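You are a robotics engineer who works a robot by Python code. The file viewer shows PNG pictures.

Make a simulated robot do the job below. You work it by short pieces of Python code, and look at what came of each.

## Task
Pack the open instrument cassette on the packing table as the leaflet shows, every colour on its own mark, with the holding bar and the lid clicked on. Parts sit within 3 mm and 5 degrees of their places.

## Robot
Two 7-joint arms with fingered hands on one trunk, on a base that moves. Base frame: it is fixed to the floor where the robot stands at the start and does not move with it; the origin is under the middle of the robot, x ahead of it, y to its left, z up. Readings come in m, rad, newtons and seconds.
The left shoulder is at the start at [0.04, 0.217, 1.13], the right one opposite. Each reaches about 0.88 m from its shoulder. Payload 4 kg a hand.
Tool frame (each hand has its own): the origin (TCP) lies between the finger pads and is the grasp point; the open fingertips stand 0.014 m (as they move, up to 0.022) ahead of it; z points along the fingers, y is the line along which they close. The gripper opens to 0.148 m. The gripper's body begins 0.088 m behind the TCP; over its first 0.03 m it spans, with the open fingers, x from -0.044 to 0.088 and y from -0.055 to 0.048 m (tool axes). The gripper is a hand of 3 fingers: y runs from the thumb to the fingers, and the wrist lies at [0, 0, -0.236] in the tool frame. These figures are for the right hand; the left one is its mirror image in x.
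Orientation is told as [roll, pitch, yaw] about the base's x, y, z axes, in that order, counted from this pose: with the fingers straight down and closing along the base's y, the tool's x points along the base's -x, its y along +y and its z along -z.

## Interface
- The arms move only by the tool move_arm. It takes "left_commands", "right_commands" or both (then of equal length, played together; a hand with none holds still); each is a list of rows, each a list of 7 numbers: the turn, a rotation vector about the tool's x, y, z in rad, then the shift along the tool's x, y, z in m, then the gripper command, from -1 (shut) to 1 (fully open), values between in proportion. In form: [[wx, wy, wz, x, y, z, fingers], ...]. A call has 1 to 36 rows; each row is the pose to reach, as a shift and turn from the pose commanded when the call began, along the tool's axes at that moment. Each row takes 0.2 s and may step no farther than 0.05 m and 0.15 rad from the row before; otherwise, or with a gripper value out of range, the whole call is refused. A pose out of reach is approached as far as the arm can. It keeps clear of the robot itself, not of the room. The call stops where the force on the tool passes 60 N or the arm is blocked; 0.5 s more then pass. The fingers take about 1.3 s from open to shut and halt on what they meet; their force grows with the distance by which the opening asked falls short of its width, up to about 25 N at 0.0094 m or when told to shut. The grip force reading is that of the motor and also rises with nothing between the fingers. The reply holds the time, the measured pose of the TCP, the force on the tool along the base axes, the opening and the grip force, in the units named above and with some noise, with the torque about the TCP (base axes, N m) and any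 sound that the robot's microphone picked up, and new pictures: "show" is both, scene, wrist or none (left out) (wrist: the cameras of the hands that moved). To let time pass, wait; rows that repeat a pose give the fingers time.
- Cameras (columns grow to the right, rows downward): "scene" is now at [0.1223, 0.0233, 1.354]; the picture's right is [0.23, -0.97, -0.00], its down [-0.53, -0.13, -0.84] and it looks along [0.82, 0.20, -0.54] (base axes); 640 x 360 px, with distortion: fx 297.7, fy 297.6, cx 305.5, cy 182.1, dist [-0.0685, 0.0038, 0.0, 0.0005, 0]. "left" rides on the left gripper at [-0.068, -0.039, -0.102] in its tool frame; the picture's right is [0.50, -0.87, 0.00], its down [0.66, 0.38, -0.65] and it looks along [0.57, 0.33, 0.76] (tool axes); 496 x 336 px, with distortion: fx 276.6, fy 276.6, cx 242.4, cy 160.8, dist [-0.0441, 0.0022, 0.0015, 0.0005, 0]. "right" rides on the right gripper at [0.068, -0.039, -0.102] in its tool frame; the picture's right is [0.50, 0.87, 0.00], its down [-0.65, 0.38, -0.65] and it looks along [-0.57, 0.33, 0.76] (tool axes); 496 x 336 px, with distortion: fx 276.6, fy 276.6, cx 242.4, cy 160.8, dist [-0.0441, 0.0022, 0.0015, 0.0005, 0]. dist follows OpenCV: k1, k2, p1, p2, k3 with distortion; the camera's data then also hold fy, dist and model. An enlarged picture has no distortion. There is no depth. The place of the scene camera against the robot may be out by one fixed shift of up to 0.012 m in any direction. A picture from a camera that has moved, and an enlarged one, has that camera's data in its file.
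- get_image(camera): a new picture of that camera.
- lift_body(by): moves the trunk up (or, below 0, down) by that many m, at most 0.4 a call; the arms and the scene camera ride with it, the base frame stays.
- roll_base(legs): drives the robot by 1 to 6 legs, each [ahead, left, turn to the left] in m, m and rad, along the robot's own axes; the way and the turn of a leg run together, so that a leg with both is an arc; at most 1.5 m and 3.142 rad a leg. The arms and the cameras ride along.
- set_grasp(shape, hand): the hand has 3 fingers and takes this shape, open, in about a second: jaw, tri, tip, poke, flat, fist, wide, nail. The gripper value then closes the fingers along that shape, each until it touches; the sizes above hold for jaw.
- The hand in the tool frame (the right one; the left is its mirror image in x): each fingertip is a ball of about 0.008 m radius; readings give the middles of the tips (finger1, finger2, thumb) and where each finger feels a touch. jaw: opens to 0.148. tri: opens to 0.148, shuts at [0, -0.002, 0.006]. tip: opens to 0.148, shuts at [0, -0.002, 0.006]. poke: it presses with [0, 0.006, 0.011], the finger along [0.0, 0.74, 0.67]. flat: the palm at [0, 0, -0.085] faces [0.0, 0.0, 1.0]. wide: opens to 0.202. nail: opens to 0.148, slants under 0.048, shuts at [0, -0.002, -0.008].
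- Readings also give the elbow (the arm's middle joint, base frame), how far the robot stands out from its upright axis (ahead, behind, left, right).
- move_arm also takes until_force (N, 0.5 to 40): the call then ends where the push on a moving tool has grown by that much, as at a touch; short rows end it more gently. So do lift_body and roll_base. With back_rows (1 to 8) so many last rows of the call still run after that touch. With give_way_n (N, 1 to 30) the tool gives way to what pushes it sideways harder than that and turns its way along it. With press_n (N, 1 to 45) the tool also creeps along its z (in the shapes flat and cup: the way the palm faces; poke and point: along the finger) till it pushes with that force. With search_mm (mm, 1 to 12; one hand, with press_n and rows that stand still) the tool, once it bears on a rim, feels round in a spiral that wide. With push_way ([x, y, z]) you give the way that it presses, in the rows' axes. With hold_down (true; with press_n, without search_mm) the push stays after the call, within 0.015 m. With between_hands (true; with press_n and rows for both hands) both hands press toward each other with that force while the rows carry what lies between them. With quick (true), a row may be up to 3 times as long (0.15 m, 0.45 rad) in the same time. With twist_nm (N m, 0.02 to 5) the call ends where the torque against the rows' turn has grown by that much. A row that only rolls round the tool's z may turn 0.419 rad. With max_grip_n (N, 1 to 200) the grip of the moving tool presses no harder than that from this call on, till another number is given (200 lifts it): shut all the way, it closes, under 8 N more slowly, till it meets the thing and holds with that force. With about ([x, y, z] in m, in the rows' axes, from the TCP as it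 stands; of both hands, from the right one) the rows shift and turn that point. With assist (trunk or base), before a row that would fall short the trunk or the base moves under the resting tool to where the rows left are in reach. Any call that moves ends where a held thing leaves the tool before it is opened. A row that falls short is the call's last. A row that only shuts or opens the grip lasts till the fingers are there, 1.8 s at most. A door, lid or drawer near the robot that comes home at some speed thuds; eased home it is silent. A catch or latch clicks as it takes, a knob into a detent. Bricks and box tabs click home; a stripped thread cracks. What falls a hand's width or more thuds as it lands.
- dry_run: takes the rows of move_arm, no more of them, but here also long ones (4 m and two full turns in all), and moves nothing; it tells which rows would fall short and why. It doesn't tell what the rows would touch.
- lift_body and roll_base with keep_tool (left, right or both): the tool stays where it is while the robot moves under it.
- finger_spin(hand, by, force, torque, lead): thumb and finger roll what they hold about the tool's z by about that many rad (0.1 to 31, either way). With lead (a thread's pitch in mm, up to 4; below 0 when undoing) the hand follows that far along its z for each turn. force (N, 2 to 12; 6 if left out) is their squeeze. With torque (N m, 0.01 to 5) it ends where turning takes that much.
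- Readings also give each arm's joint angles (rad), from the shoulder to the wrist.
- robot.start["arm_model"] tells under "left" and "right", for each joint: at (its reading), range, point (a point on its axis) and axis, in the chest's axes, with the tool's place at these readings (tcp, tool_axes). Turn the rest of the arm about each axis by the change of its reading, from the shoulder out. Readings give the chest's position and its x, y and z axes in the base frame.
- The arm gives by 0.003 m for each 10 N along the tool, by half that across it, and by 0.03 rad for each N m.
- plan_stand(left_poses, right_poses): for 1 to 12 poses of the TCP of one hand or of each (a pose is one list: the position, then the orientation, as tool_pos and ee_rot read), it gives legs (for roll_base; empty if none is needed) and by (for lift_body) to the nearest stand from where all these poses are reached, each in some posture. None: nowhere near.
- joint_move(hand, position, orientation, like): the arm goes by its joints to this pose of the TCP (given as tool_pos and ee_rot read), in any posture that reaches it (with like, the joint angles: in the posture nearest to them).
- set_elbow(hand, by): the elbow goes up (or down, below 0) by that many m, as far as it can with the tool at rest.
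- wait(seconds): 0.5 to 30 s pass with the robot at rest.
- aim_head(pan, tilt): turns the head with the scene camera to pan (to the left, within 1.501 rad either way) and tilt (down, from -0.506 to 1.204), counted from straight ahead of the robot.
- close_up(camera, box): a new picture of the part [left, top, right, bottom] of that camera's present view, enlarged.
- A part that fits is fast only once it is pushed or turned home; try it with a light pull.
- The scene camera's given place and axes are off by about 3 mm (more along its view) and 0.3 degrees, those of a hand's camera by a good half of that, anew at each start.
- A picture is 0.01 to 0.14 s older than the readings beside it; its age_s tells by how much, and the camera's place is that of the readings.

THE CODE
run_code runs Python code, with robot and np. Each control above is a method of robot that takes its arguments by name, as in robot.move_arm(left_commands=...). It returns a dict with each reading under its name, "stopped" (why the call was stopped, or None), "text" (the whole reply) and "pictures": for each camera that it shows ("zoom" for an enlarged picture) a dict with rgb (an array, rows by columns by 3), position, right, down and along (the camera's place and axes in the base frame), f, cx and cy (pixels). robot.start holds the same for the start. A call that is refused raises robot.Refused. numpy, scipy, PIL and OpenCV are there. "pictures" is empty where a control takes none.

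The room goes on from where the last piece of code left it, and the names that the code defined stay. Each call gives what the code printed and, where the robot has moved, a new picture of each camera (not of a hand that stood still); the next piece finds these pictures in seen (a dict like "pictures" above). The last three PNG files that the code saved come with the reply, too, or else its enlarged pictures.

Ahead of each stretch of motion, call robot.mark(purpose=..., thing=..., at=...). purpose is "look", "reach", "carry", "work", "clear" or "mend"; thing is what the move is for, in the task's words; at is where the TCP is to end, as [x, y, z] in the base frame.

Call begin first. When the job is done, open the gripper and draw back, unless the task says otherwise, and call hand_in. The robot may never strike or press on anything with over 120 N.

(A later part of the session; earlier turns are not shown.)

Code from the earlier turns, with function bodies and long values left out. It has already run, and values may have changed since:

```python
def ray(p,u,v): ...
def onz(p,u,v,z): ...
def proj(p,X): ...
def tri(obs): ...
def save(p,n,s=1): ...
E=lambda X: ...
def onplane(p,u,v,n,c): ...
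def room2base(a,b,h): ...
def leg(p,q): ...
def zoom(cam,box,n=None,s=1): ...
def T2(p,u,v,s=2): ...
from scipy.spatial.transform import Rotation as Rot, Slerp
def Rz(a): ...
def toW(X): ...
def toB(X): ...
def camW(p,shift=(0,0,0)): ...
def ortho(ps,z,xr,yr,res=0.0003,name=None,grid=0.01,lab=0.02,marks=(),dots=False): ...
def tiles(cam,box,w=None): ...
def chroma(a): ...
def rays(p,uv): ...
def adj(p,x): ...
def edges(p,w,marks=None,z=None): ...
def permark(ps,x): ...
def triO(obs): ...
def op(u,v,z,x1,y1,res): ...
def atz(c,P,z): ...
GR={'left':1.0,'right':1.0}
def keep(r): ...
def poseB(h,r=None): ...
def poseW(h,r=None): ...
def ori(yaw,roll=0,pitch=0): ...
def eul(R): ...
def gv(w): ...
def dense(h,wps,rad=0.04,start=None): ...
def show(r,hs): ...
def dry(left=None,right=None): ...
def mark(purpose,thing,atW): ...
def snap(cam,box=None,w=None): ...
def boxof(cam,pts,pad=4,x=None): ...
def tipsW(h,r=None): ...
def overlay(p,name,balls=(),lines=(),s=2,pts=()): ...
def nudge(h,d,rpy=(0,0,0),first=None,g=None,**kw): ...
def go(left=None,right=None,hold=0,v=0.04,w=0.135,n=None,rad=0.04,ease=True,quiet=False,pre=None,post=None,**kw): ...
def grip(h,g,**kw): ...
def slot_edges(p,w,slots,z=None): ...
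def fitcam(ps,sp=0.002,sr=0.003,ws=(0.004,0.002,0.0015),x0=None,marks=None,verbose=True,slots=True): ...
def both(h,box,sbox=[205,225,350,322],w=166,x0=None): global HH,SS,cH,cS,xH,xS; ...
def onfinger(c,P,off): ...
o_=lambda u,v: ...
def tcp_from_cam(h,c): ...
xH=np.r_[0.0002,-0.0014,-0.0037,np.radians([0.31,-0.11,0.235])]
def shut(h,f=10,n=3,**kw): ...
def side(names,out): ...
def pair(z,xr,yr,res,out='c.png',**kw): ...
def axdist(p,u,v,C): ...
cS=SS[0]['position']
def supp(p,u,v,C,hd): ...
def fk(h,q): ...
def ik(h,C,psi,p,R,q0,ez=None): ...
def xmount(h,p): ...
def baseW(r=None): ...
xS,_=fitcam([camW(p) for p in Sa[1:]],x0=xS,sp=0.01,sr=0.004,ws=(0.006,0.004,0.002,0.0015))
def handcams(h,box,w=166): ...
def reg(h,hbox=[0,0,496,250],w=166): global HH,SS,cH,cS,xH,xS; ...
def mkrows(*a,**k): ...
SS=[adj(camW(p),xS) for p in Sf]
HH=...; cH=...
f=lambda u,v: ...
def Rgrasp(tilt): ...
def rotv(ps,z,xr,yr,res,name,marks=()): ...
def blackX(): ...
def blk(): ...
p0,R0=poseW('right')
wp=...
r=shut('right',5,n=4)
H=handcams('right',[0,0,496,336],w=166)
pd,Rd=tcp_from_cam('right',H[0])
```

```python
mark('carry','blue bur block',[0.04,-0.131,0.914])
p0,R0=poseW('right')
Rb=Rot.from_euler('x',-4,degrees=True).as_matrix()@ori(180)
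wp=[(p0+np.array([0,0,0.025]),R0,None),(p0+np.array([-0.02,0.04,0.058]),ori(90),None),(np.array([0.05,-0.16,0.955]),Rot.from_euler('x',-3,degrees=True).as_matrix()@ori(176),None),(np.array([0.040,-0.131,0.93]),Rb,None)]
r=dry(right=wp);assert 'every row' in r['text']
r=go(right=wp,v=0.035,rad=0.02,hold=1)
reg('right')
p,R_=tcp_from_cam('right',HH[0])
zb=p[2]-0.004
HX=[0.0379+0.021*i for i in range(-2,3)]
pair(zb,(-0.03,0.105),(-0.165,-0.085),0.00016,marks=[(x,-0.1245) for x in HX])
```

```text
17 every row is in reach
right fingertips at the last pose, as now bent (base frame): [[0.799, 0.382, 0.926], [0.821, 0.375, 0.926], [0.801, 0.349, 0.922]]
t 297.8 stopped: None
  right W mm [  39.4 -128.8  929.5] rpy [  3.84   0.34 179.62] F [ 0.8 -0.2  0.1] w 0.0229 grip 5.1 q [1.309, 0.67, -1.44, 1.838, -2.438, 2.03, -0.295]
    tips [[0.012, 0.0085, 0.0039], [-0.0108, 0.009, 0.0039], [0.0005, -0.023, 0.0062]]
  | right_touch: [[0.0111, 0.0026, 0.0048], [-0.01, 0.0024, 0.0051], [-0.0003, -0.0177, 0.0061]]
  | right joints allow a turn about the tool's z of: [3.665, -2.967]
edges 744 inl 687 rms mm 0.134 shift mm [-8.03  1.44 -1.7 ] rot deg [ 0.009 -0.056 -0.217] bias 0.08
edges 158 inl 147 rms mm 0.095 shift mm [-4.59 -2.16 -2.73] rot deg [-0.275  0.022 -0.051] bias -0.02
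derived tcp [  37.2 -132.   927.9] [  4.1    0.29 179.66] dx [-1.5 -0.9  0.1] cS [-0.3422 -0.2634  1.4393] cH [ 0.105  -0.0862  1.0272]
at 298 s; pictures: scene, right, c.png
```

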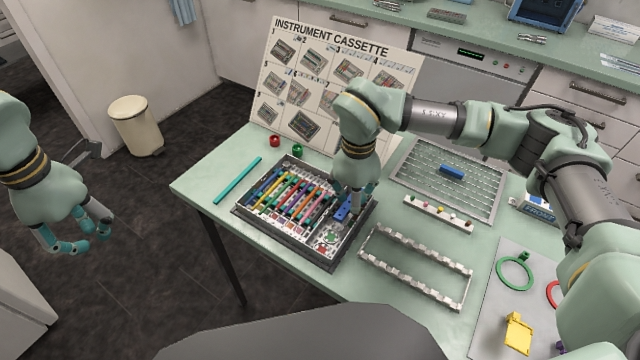

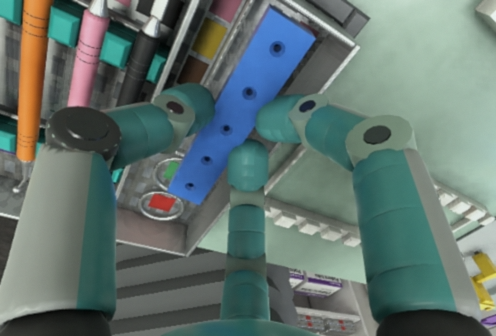

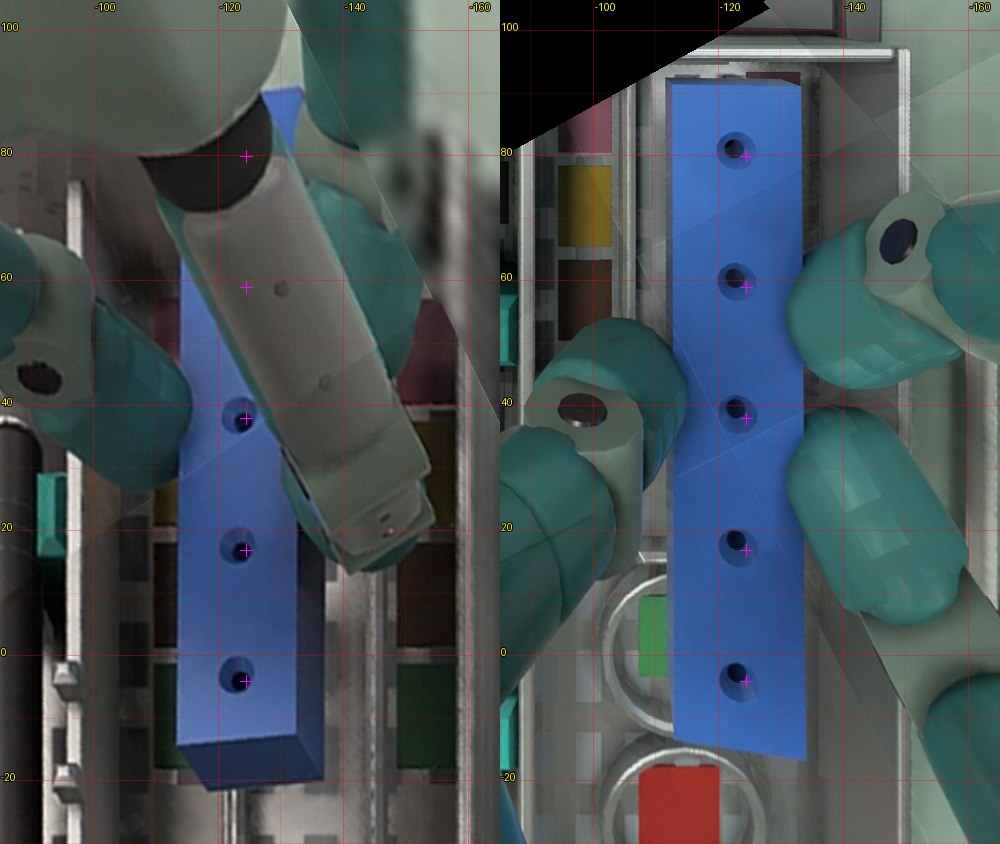

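```python
r=nudge('right',[-0.9,0.2,-30],first=-3,until_force=1.5,v=0.004)
reg('right')
p,R_=tcp_from_cam('right',HH[0])
zb=p[2]-0.004
pair(zb,(-0.03,0.105),(-0.165,-0.085),0.00016,marks=[(x,-0.1245) for x in HX])
```

```text
t 300.1 stopped: stopped in row 9 (right hand): the force on the tool changed by as much as was asked; the commanded pose now lies on the row's line, as far along as the tool got
  right W mm [  39.7 -130.4  908.3] rpy [  3.9    0.29 179.79] F [-0.1  0.8 -0.4] w 0.0229 grip 5.4 q [1.269, 0.668, -1.45, 1.829, -2.457, 1.991, -0.278]
    tips [[0.0115, 0.0087, 0.0045], [-0.0097, 0.0093, 0.0048], [0.0005, -0.023, 0.0062]]
  | right_touch: [[0.0103, 0.0025, 0.0056], [-0.0102, 0.0028, 0.0053], [0.0001, -0.0173, 0.0063]]
  | right joints allow a turn about the tool's z of: [3.491, -2.967]
  | stopped in row 9 (right hand): the force on the tool changed by as much as was asked; the commanded pose now lies on the row's line, as far along as the tool got
edges 782 inl 719 rms mm 0.130 shift mm [-8.01  1.52 -1.72] rot deg [ 0.015 -0.047 -0.219] bias 0.07
edges 175 inl 166 rms mm 0.068 shift mm [-4.32 -2.46 -1.92] rot deg [-0.232  0.026  0.154] bias -0.02
derived tcp [  35.4 -133.6  906.5] [  4.11   0.27 179.69] dx [-1.2 -1.2  0.9] cS [-0.3421 -0.2633  1.4393] cH [ 0.1032 -0.0878  1.0058]
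at 300 s; pictures: scene, right, c.png
```

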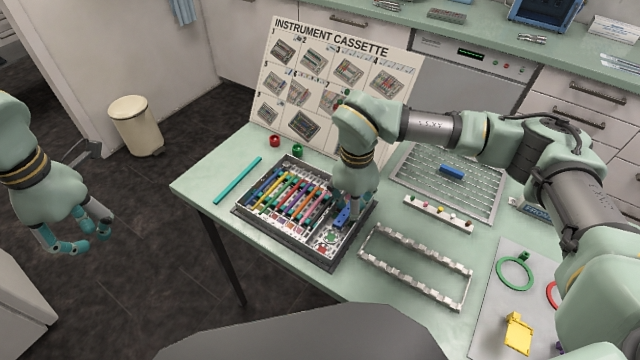

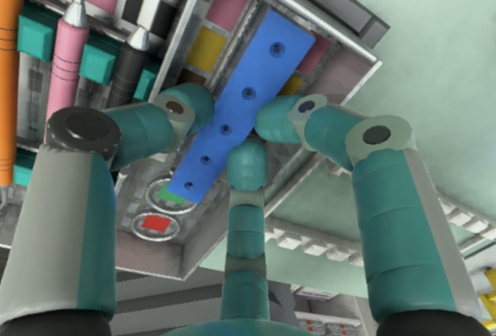

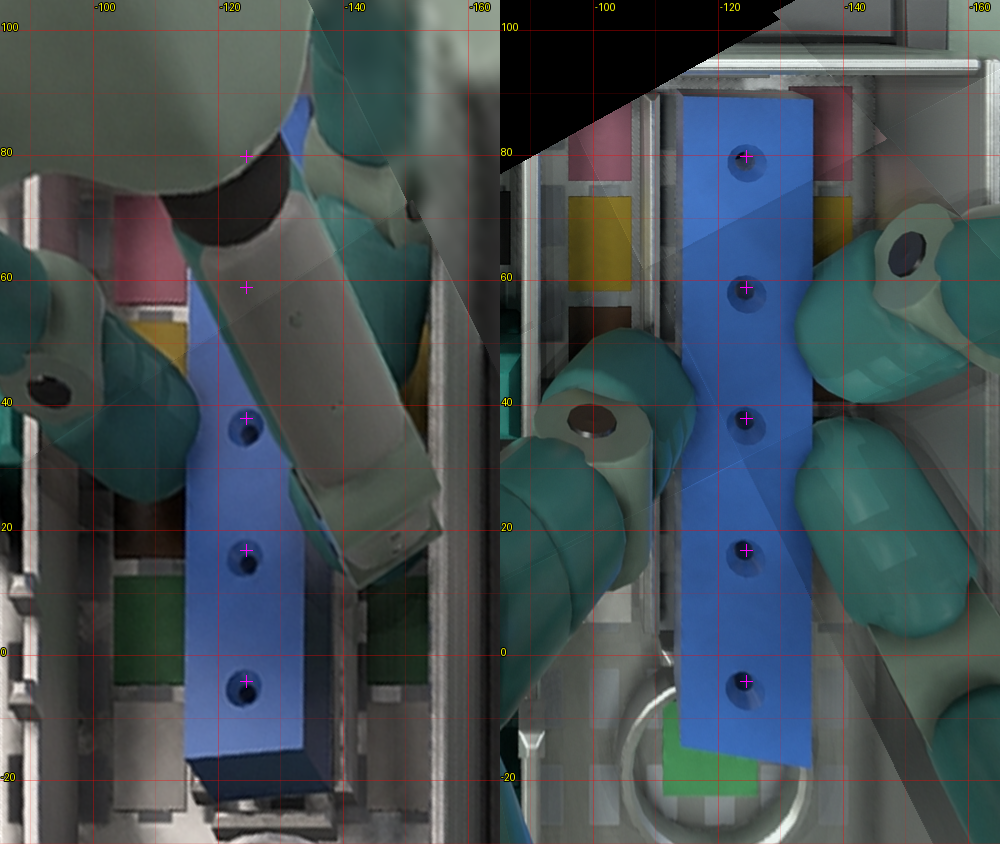

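```python
r=nudge('right',[0.8,1.3,0],until_force=3,v=0.001)
reg('right')
p,R_=tcp_from_cam('right',HH[0])
zb=p[2]-0.004
pair(zb,(-0.03,0.105),(-0.165,-0.085),0.00016,marks=[(x,-0.1245) for x in HX])
```

```text
t 301.1 stopped: None
  right W mm [  41.3 -130.4  908.9] rpy [  3.9    0.23 179.79] F [ 0.4 -0.9 -0.9] w 0.0221 grip 5.2 q [1.269, 0.665, -1.45, 1.819, -2.456, 1.99, -0.283]
    tips [[0.0115, 0.0087, 0.0045], [-0.0087, 0.0087, 0.0054], [0.0005, -0.023, 0.0062]]
  | right_touch: [[0.0108, 0.0017, 0.004], [-0.0088, 0.0028, 0.0054], [0.0006, -0.0167, 0.0059]]
  | right joints allow a turn about the tool's z of: [3.491, -2.967]
edges 775 inl 713 rms mm 0.128 shift mm [-8.1   1.44 -1.71] rot deg [ 0.007 -0.054 -0.222] bias 0.07
edges 181 inl 174 rms mm 0.072 shift mm [-4.08 -2.52 -3.91] rot deg [-0.297  0.069  0.016] bias -0.03
derived tcp [  36.9 -132.2  906.2] [  4.07   0.28 179.65] dx [-1.  -1.3 -1.1] cS [-0.3422 -0.2633  1.4393] cH [ 0.1047 -0.0864  1.0055]
at 301 s; pictures: scene, c.png
```

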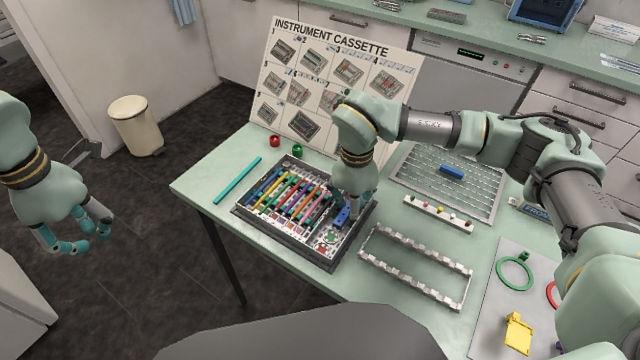

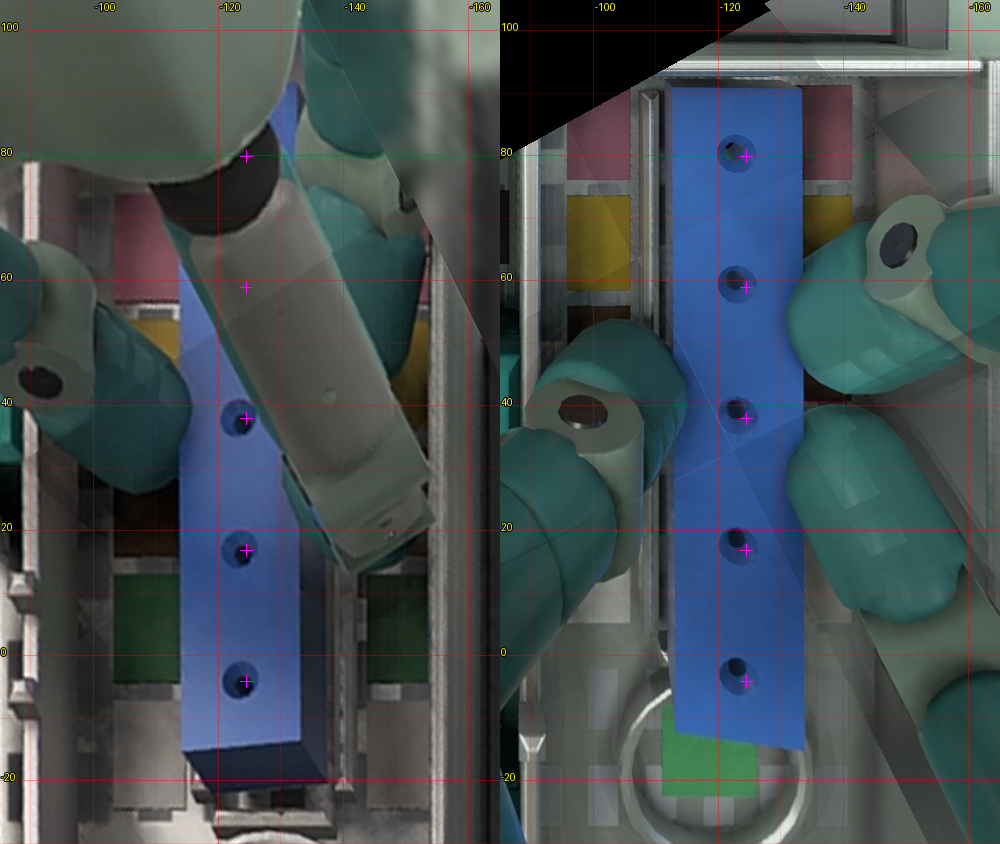

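```python
mark('clear','blue bur block',[0.041,-0.130,0.915])
p0,R0=poseW('right')
up=R0.T@np.array([0,0.0005,0.002]);up2=R0.T@np.array([0,0.001,0.006])
g=gv(0.031)
r=keep(robot.move_arm(right_commands=[[0,0,0,*map(float,up),g],[0,0,0,*map(float,up2),g],[0,0,0,*map(float,up2),g]]));GR['right']=g;show(r,['right'])
reg('right')
pair(0.895,(-0.03,0.105),(-0.165,-0.085),0.00016,marks=[(x,-0.1245) for x in HX])
```

```text
t 302.2 stopped: None
  right W mm [  40.1 -129.   913.3] rpy [  3.84   0.29 179.62] F [ 0.4 -0.9 -0.8] w 0.0298 grip 0.1 q [1.283, 0.663, -1.449, 1.824, -2.449, 1.998, -0.284]
    tips [[0.019, 0.0126, 0.0057], [-0.019, 0.0114, 0.0062], [-0.0001, -0.0247, 0.0056]]
  | right joints allow a turn about the tool's z of: [3.491, -2.967]
edges 879 inl 819 rms mm 0.130 shift mm [-7.95  1.32 -1.49] rot deg [ 0.008 -0.04  -0.209] bias 0.06
edges 254 inl 239 rms mm 0.108 shift mm [-5.4  -2.66 -2.48] rot deg [-0.281 -0.011  0.042] bias -0.03
derived tcp [  36.6 -130.8  912.5] [  4.07   0.27 179.67] dx [-2.3 -1.4  0.4] cS [-0.3422 -0.2635  1.4395] cH [ 0.1044 -0.0851  1.0118]
at 302 s; pictures: scene, right, c.png
```

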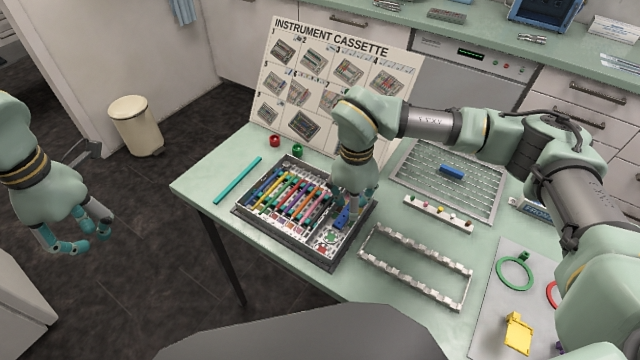

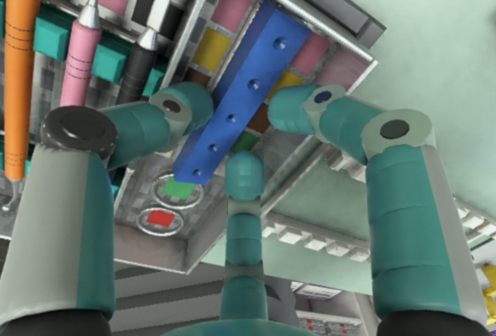

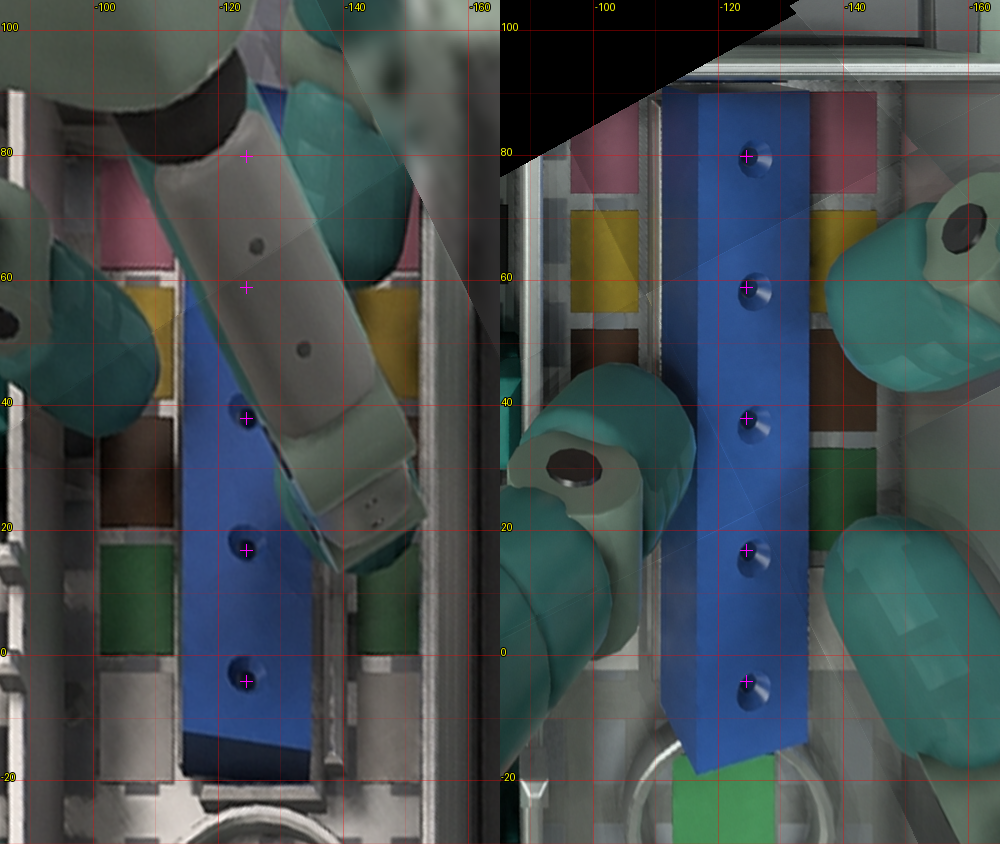

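```python
mark('mend','blue bur block',[0.041,-0.129,0.910])
p0,R0=poseW('right')
dn=R0.T@np.array([0.001,0,-0.003])
rows=[[0,0,0,*map(float,dn),gv(0.031)],[0,0,0,*map(float,dn),gv(0.028)],[0,0,0,*map(float,dn),gv(0.025)],[0,0,0,*map(float,dn),gv(0.0225)],[0,0,0,*map(float,dn),gv(0.0205)]]
r=keep(robot.move_arm(right_commands=rows,max_grip_n=3,until_force=5));GR['right']=gv(0.0205);show(r,['right'])
reg('right')
pair(0.895,(-0.03,0.105),(-0.165,-0.085),0.00016,marks=[(x,-0.1245) for x in HX])
```

```text
t 304.0 stopped: None
  right W mm [  42.  -128.3  911.6] rpy [  3.84   0.17 179.62] F [ 0.8  0.1 -0.1] w 0.0219 grip 0.0 q [1.279, 0.665, -1.45, 1.819, -2.45, 1.993, -0.286]
    tips [[0.0149, 0.0083, 0.0035], [-0.013, 0.0076, 0.0034], [-0.0001, -0.0163, 0.0048]]
  | left_mean force: [0.17, 0.11, 0.11]
  | right_mean force: [-0.08, -0.05, 0.19]
  | right joints allow a turn about the tool's z of: [3.491, -2.967]
edges 854 inl 794 rms mm 0.133 shift mm [-7.92  1.39 -1.62] rot deg [ 0.007 -0.05  -0.208] bias 0.06
edges 231 inl 210 rms mm 0.076 shift mm [-4.99 -3.05 -1.82] rot deg [-0.293  0.128  0.008] bias -0.03
derived tcp [  38.1 -131.4  910.3] [  4.07   0.31 179.66] dx [-1.9 -1.8  1. ] cS [-0.3422 -0.2634  1.4394] cH [ 0.1059 -0.0857  1.0097]
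at 304 s; pictures: scene, right, c.png
```

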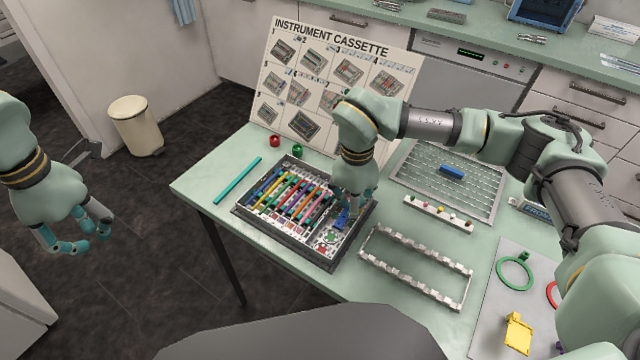

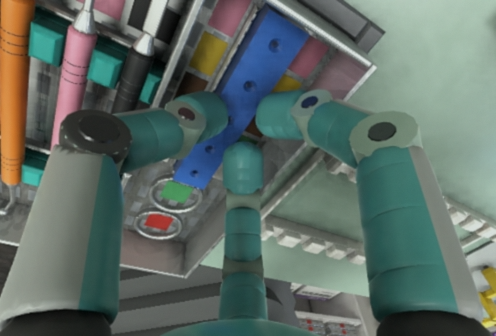

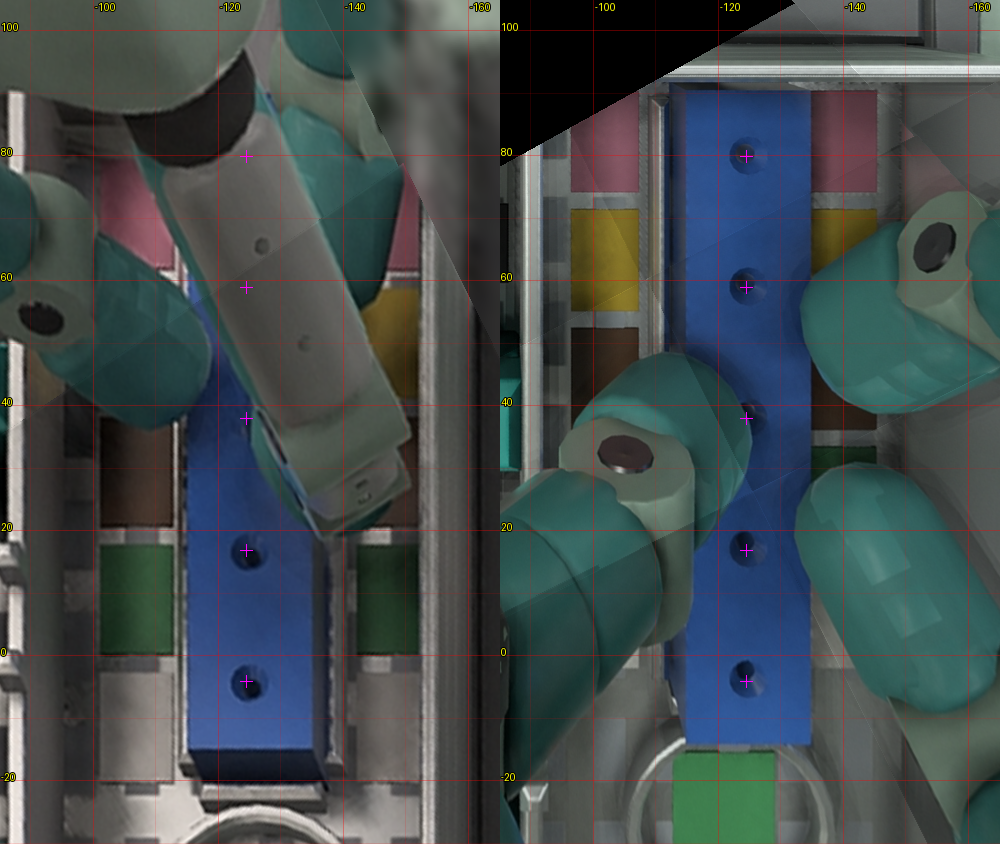

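```python
p0,R0=poseW('right')
wp=[(p0+np.array([0,0.002,0.03]),ori(183),GR['right']),(np.array([0.10,-0.20,0.955]),ori(232),None),(np.array([0.146,-0.259,0.945]),ori(267),None),(np.array([0.148,-0.2625,0.929]),ori(270),gv(0.0195))]
r=dry(right=wp);assert 'every row' in r['text']
mark('reach','pink polisher',[0.148,-0.2625,0.908])
r=go(right=wp,rad=0.015,hold=1)
H=handcams('right',[0,0,496,336],w=166)
pd,Rd=tcp_from_cam('right',H[0]);print(pd*1e3,eul(Rd))
ortho(H,0.8905,(0.11,0.19),(-0.35,-0.21),0.00015,'o.png',marks=[pd[:2]])
```

```text
14 every row is in reach
right fingertips at the last pose, as now bent (base frame): [[0.733, 0.516, 0.925], [0.741, 0.542, 0.925], [0.76, 0.523, 0.924]]
t 307.8 stopped: None
  right W mm [ 145.9 -263.8  930.8] rpy [ -0.29  -0.17 -89.97] F [ 0.1 -0.2 -0.3] w 0.0194 grip 0.0 q [1.475, 1.105, -1.686, 1.876, -2.175, 1.665, -2.068]
    tips [[0.0159, 0.0089, 0.0055], [-0.0148, 0.0085, 0.0061], [0.0004, -0.017, 0.0056]]
  | right joints allow a turn about the tool's z of: [5.585, -1.047]
[ 147.2808 -266.4756  929.1117] [ -0.0899   0.0138 -89.9758]
at 308 s; pictures: scene, right, o.png
```

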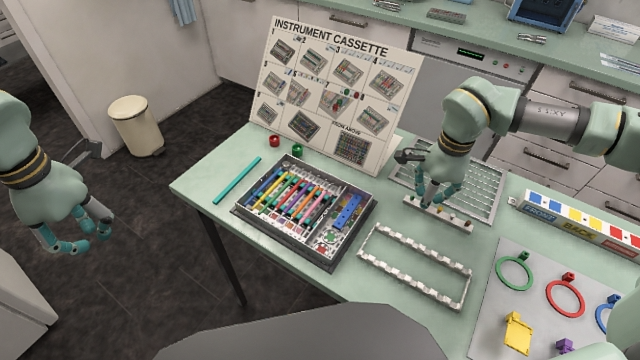

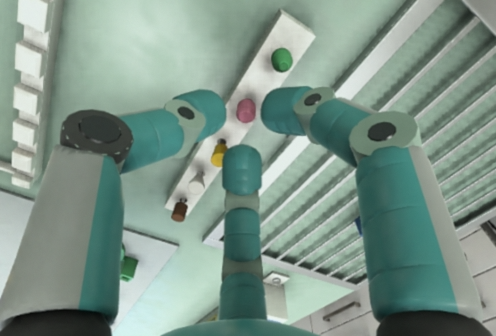

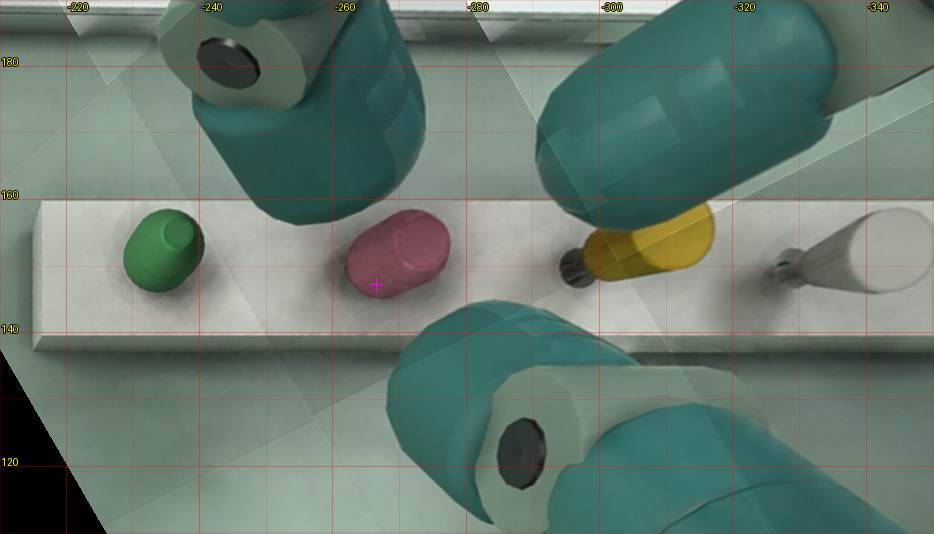

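```python
r=nudge('right',[2.0,1.3,-21.5],first=-6,until_force=2,v=0.005)
def hv(z,xr,yr,res=0.0001,name='o.png'):
    global H,pd,Rd
    H=handcams('right',[100,30,400,250],w=100)
    pd,Rd=tcp_from_cam('right',H[0]);print('derived',pd*1e3,eul(Rd),'cam',H[0]['position']*1e3)
    ortho(H,z,xr,yr,res,name,marks=[pd[:2]],grid=0.005,lab=0.01)
hv(0.906,(0.12,0.18),(-0.31,-0.22))
```

```text
t 309.6 stopped: None
  right W mm [ 149.4 -260.7  906. ] rpy [ -0.29  -0.17 -89.97] F [-0.6 -0.2 -0.3] w 0.0194 grip 0.1 q [1.424, 1.086, -1.689, 1.836, -2.182, 1.611, -2.058]
    tips [[0.0159, 0.0089, 0.0055], [-0.0148, 0.0085, 0.0061], [0.0004, -0.017, 0.0056]]
  | right joints allow a turn about the tool's z of: [5.585, -1.047]
derived [ 152.4706 -263.5796  905.3626] [ -0.0397  -0.1599 -89.8832] cam [ 113.4022 -195.3747 1007.1995]
at 310 s; pictures: scene, right, o.png
```

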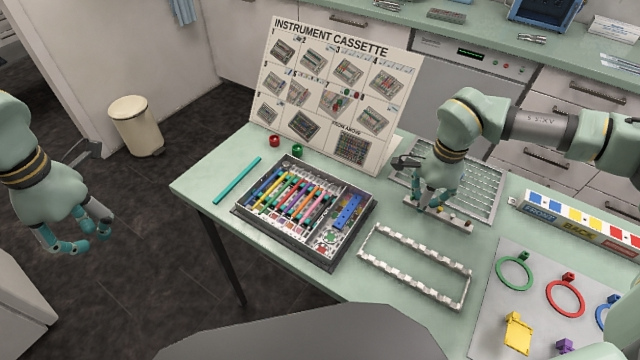

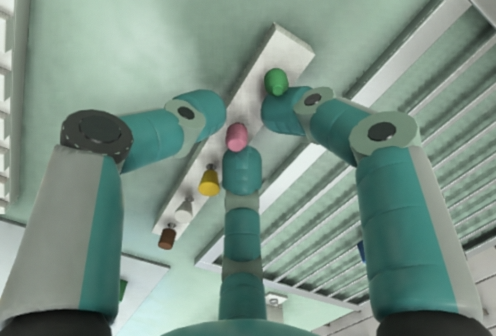

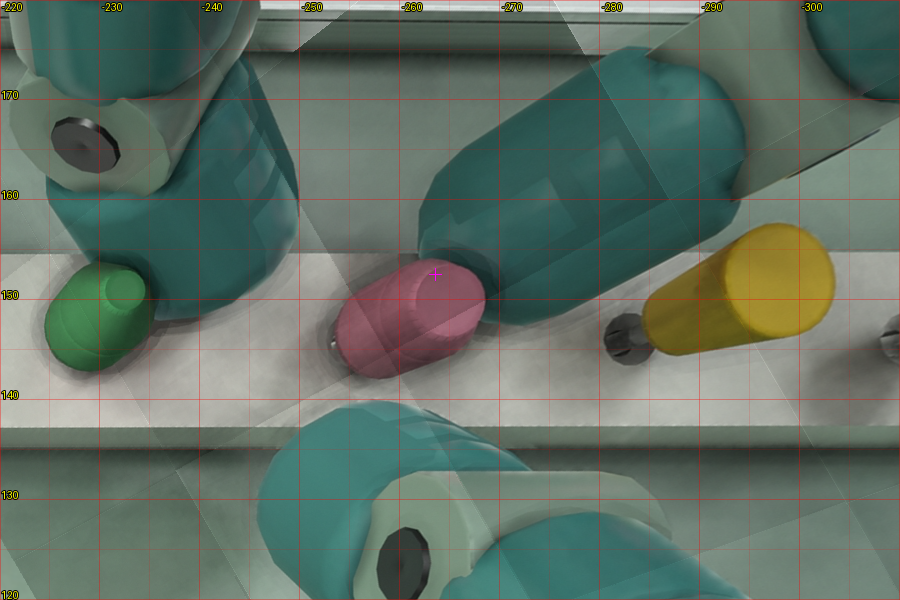

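```python
r=nudge('right',[-2.0,-1.3,0.6],v=0.002)
hv(0.906,(0.12,0.18),(-0.31,-0.22))
```

```text
t 310.5 stopped: None
  right W mm [ 147.  -262.1  907.4] rpy [ -0.29  -0.17 -89.97] F [1.  0.6 0.8] w 0.0194 grip 0.0 q [1.422, 1.091, -1.689, 1.848, -2.187, 1.609, -2.049]
    tips [[0.0159, 0.0089, 0.0055], [-0.0148, 0.0085, 0.0061], [0.0004, -0.017, 0.0056]]
  | right_touch: [-, [-0.0116, 0.0111, 0.0147], -]
  | right joints allow a turn about the tool's z of: [5.585, -1.047]
derived [ 148.761  -264.4732  904.7108] [ -0.0338  -0.1149 -89.9128] cam [ 109.7175 -196.3281 1006.5972]
at 310 s; pictures: scene, o.png
```

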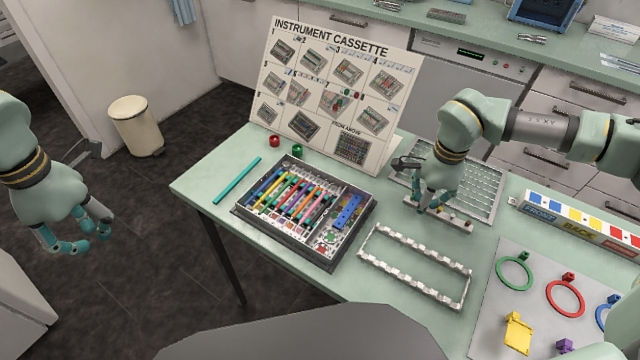

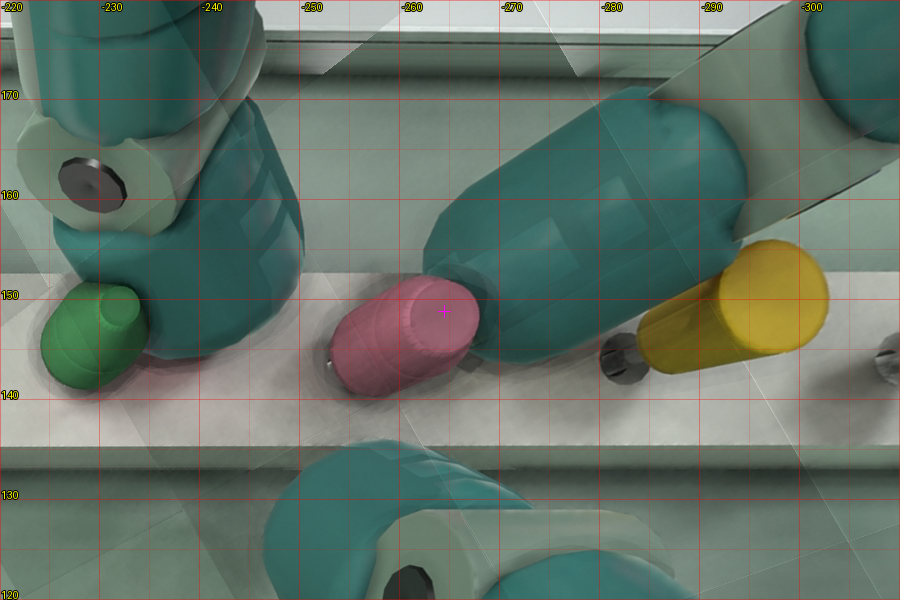

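```python
g=GR['right']
r=keep(robot.move_arm(right_commands=[[0,0,0,0,0,-0.0017,g]]+[[0,0,0,0,0,-0.0017,-1]]*4,max_grip_n=3));GR['right']=-1;show(r,['right'])
hv(0.906,(0.12,0.18),(-0.31,-0.22))
Hp=H
```

```text
t 312.1 stopped: None
  right W mm [ 147.9 -261.8  908.1] rpy [ -0.29  -0.17 -89.97] F [ 0.3 -3.   0.1] w 0.0063 grip 2.6 q [1.426, 1.089, -1.689, 1.85, -2.185, 1.616, -2.051]
    tips [[0.0092, 0.0056, 0.0059], [-0.0112, 0.0059, 0.0067], [0.0, -0.011, 0.0057]]
  | left_mean force: [0.08, 0.06, 0.04]
  | right_mean force: [-0.2, 1.59, 0.21]
  | right_touch: [[0.0027, 0.0027, 0.0049], [-0.0064, 0.004, 0.0064], [-0.0006, -0.0039, 0.0045]]
  | right joints allow a turn about the tool's z of: [5.585, -1.047]
derived [ 149.2542 -265.8451  907.2312] [ -0.0086  -0.1172 -90.0461] cam [ 110.3244 -197.6053 1009.0978]
at 312 s; pictures: scene, right, o.png
```

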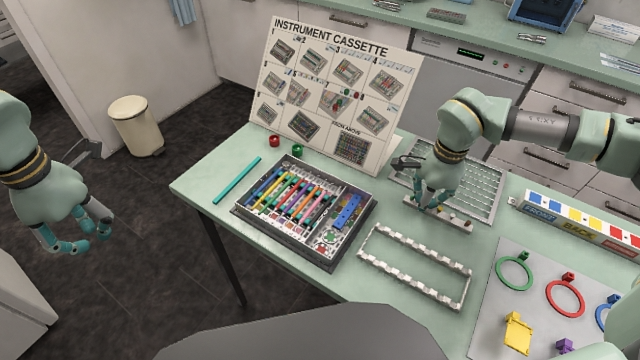

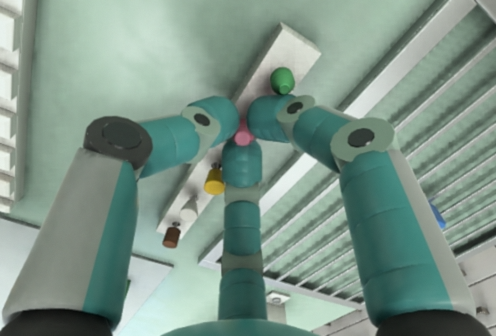

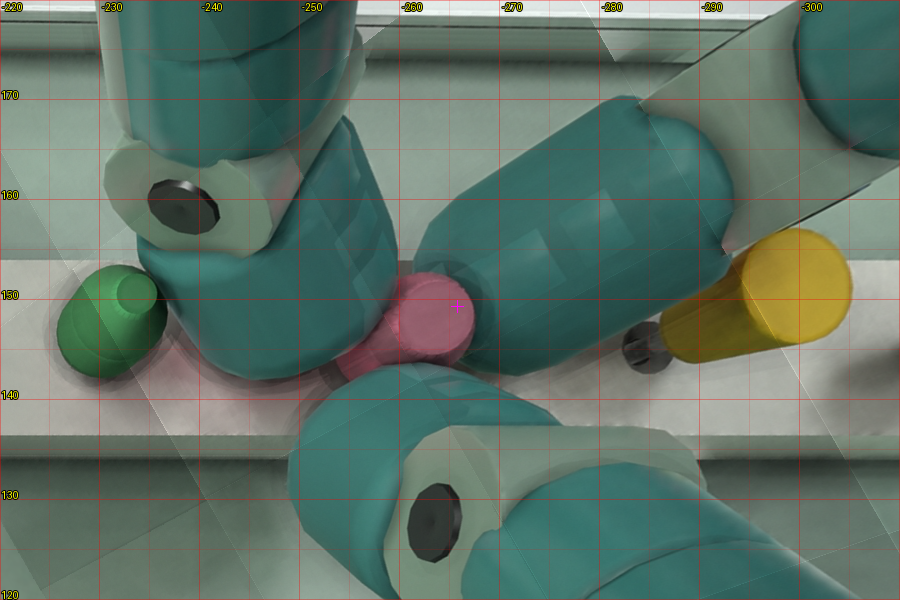

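```python
mark('carry','pink polisher',[0.078,-0.121,0.917])
p0,R0=poseW('right')
r=go(right=[(p0+np.array([0.0005,-0.0012,0.004]),R0,None),(p0+np.array([0.0005,-0.0012,0.016]),R0,None)],v=0.005,rad=0.001,until_force=6)
hv(0.906+0.016,(0.12,0.18),(-0.31,-0.22))
```

```text
t 313.8 stopped: None
  right W mm [ 146.6 -264.1  925.9] rpy [ -0.29  -0.17 -89.97] F [-0.2 -0.1 -0.8] w 0.0063 grip 2.6 q [1.464, 1.103, -1.686, 1.866, -2.176, 1.656, -2.07]
    tips [[0.009, 0.0059, 0.0051], [-0.0112, 0.0059, 0.0067], [0.0, -0.011, 0.0057]]
  | right_touch: [[0.0046, 0.0027, 0.0058], [-0.0042, 0.0026, 0.0069], [0.0002, -0.0042, 0.0059]]
  | right joints allow a turn about the tool's z of: [5.585, -1.047]
derived [ 149.4308 -266.1552  924.0041] [ -0.0457  -0.1162 -89.9465] cam [ 110.4485 -197.9847 1025.897 ]
at 314 s; pictures: scene, right, o.png
```

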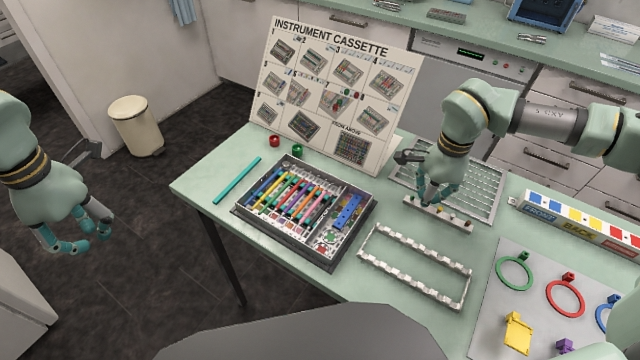

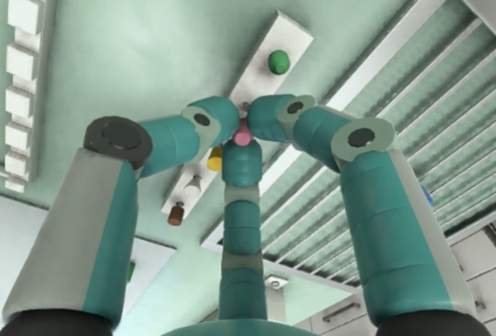

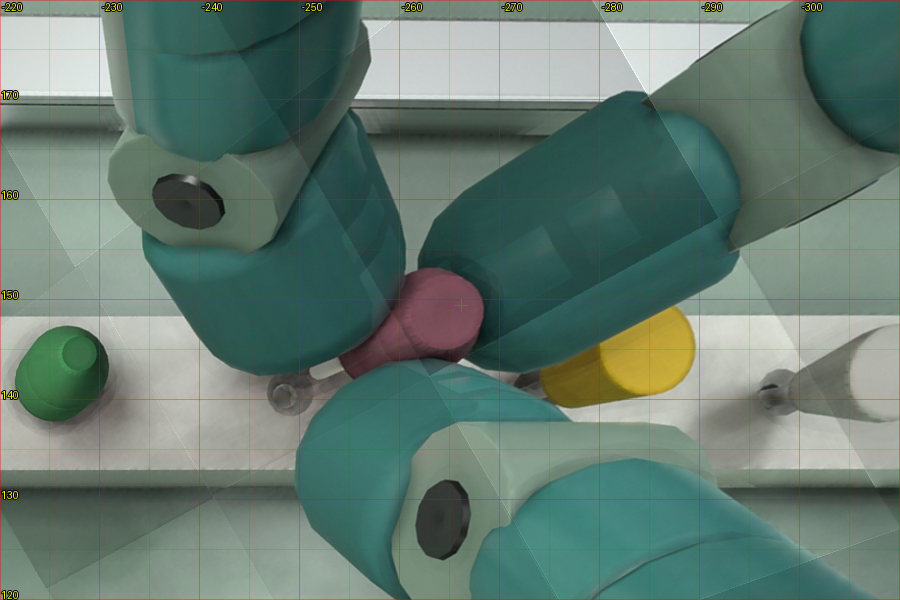

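```python
sb=boxof('scene',[[x,y,z] for x in(0.135,0.165) for y in(-0.24,-0.29) for z in (0.89,0.925)],pad=2)
zoom('scene',sb,'z.png',2)
zoom('right',[205,85,285,165],'z2.png',2)
```

```text
at 314 s; pictures: z.png, z2.png
```

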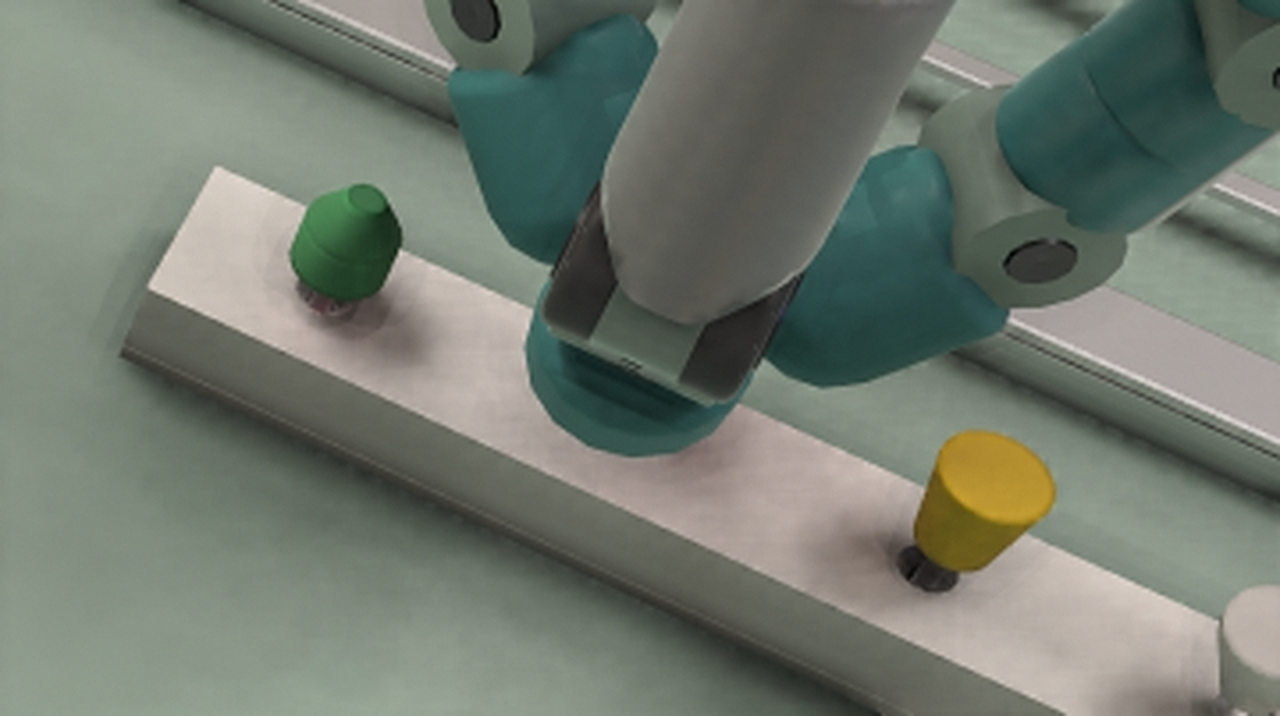

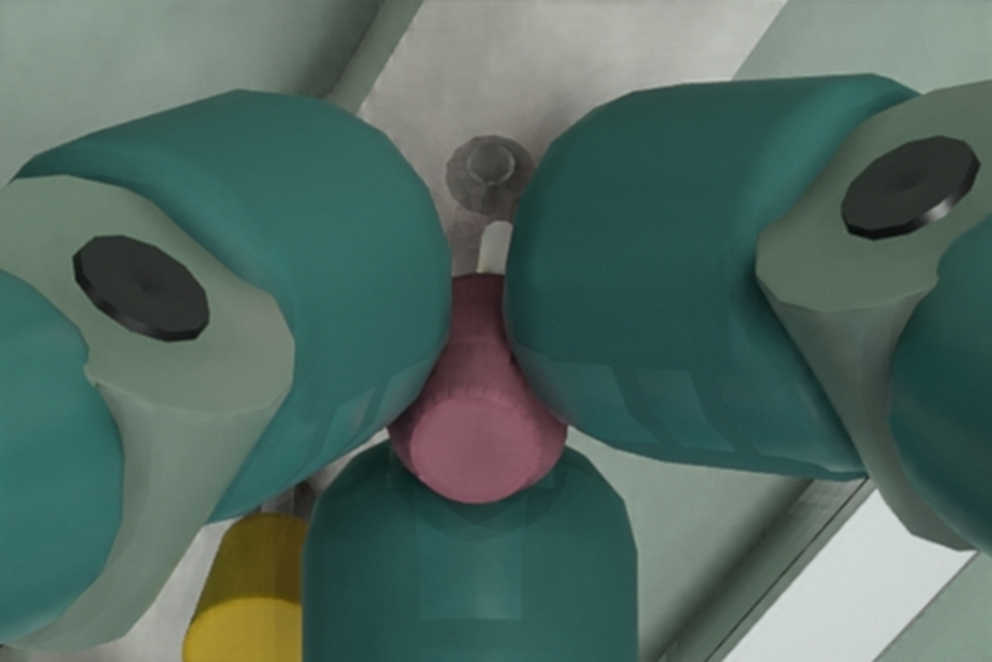

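```python
p0,R0=poseW('right')
r=go(right=[(p0+np.array([-0.004,0.008,0.022]),ori(265),None),(np.array([0.083,-0.133,0.95]),ori(236),None)],v=0.03,rad=0.012)
reg('right')
pd,Rd=tcp_from_cam('right',HH[0])
sb=boxof('scene',[pd+np.array([x,y,z]) for x in(-0.015,0.015) for y in(-0.015,0.015) for z in (-0.03,0.0)],pad=2)
SS=SS+[adj(camW(zoom('scene',sb)),xS)]
HH=HH+[adj(camW(zoom('right',[205,85,285,165])),xH)]
zp=pd[2]-0.027;xr=(pd[0]-0.02,pd[0]+0.03);yr=(pd[1]-0.025,pd[1]+0.025);print(zp,xr,yr)
pair(zp,xr,yr,0.0001,grid=0.005,lab=0.01,marks=[pd[:2]])
```

```text
t 315.9 stopped: None
  right W mm [  82.9 -132.7  950.3] rpy [  -0.06    0.34 -123.89] F [-0.7 -0.2  0.7] w 0.0063 grip 3.2 q [1.449, 0.757, -1.569, 1.791, -2.251, 1.815, -1.29]
    tips [[0.009, 0.0059, 0.0051], [-0.0112, 0.0059, 0.0067], [0.0, -0.011, 0.0057]]
  | right_touch: [[0.0036, 0.0044, 0.006], [-0.0056, 0.0024, 0.0073], [0.0007, -0.0042, 0.0049]]
  | right joints allow a turn about the tool's z of: [4.712, -1.745]
edges 1070 inl 1019 rms mm 0.131 shift mm [-8.    1.46 -1.74] rot deg [ 0.003 -0.065 -0.204] bias 0.06
edges 352 inl 346 rms mm 0.063 shift mm [-1.15 -4.57 -3.42] rot deg [-0.161 -0.207  0.026] bias -0.03
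derived tcp [  82.7 -137.2  947.9] [   0.17    0.33 -123.75] dx [-0.3 -1.4 -0.5] cS [-0.3421 -0.2637  1.4393] cH [ 0.0875 -0.0593  1.0502]
0.9209124724303952 (np.float64(0.06270906575931079), np.float64(0.11270906575931079)) (np.float64(-0.16217536499565918), np.float64(-0.1121753649956592))
at 316 s; pictures: scene, right, c.png
```

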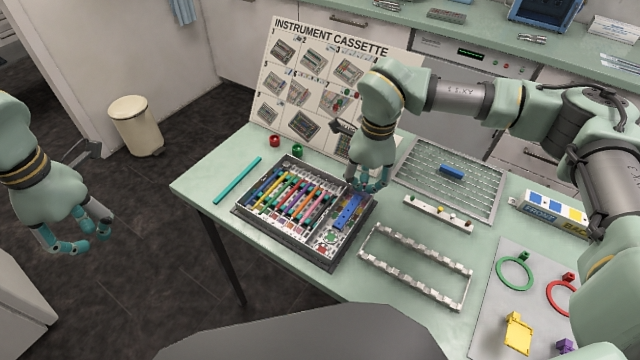

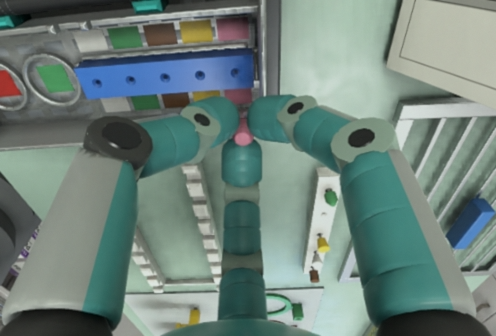

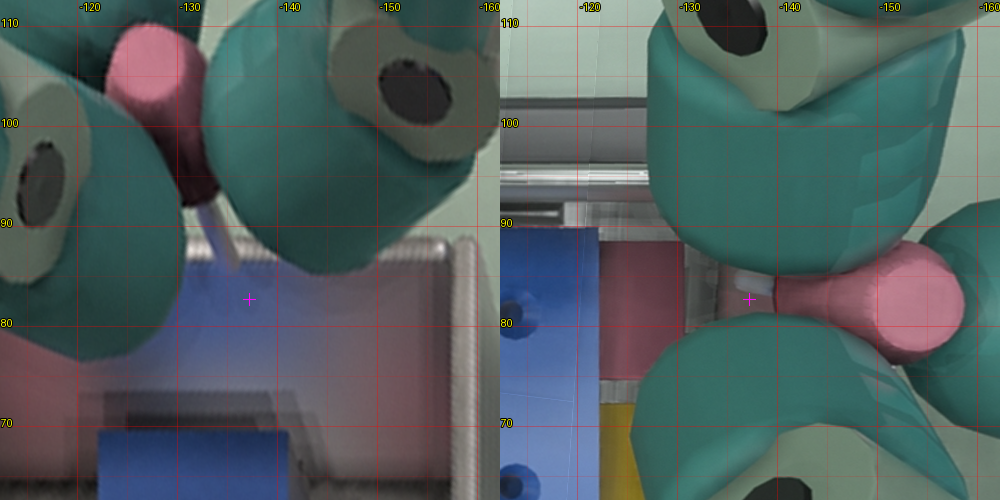

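```python
f=lambda u,v:op(u,v,zp,xr[1],yr[1],0.0001)
E,e=triO([(cS,f(229,262)),(cH,f(748-500,282))]);print('end',E*1e3,e)
Tp,e=triO([(cS,f(150,62)),(cH,f(922-500,304))]);print('top',Tp*1e3,e)
print('len',np.linalg.norm(Tp-E)*1e3,'tool: end',Rd.T@(E-pd)*1e3,'top',Rd.T@(Tp-pd)*1e3)
Et=Rd.T@(E-pd);Tt=Rd.T@(Tp-pd)
ax=(Tt-Et)/np.linalg.norm(Tt-Et);print(np.degrees(np.arccos(-ax[2])), ori(270)@ax)
```

```text
end [  84.5334 -135.6757  923.2039] 0.03
top [  83.2498 -134.4111  947.9156] 0.15
len 24.777246534707363 tool: end [ 2.1197  0.6099 24.7229] top [ 2.5989 -1.086   0.0084]
4.07873604436635 [-0.0684  0.0193  0.9975]
at 316 s; pictures: none, as the robot has not moved
```

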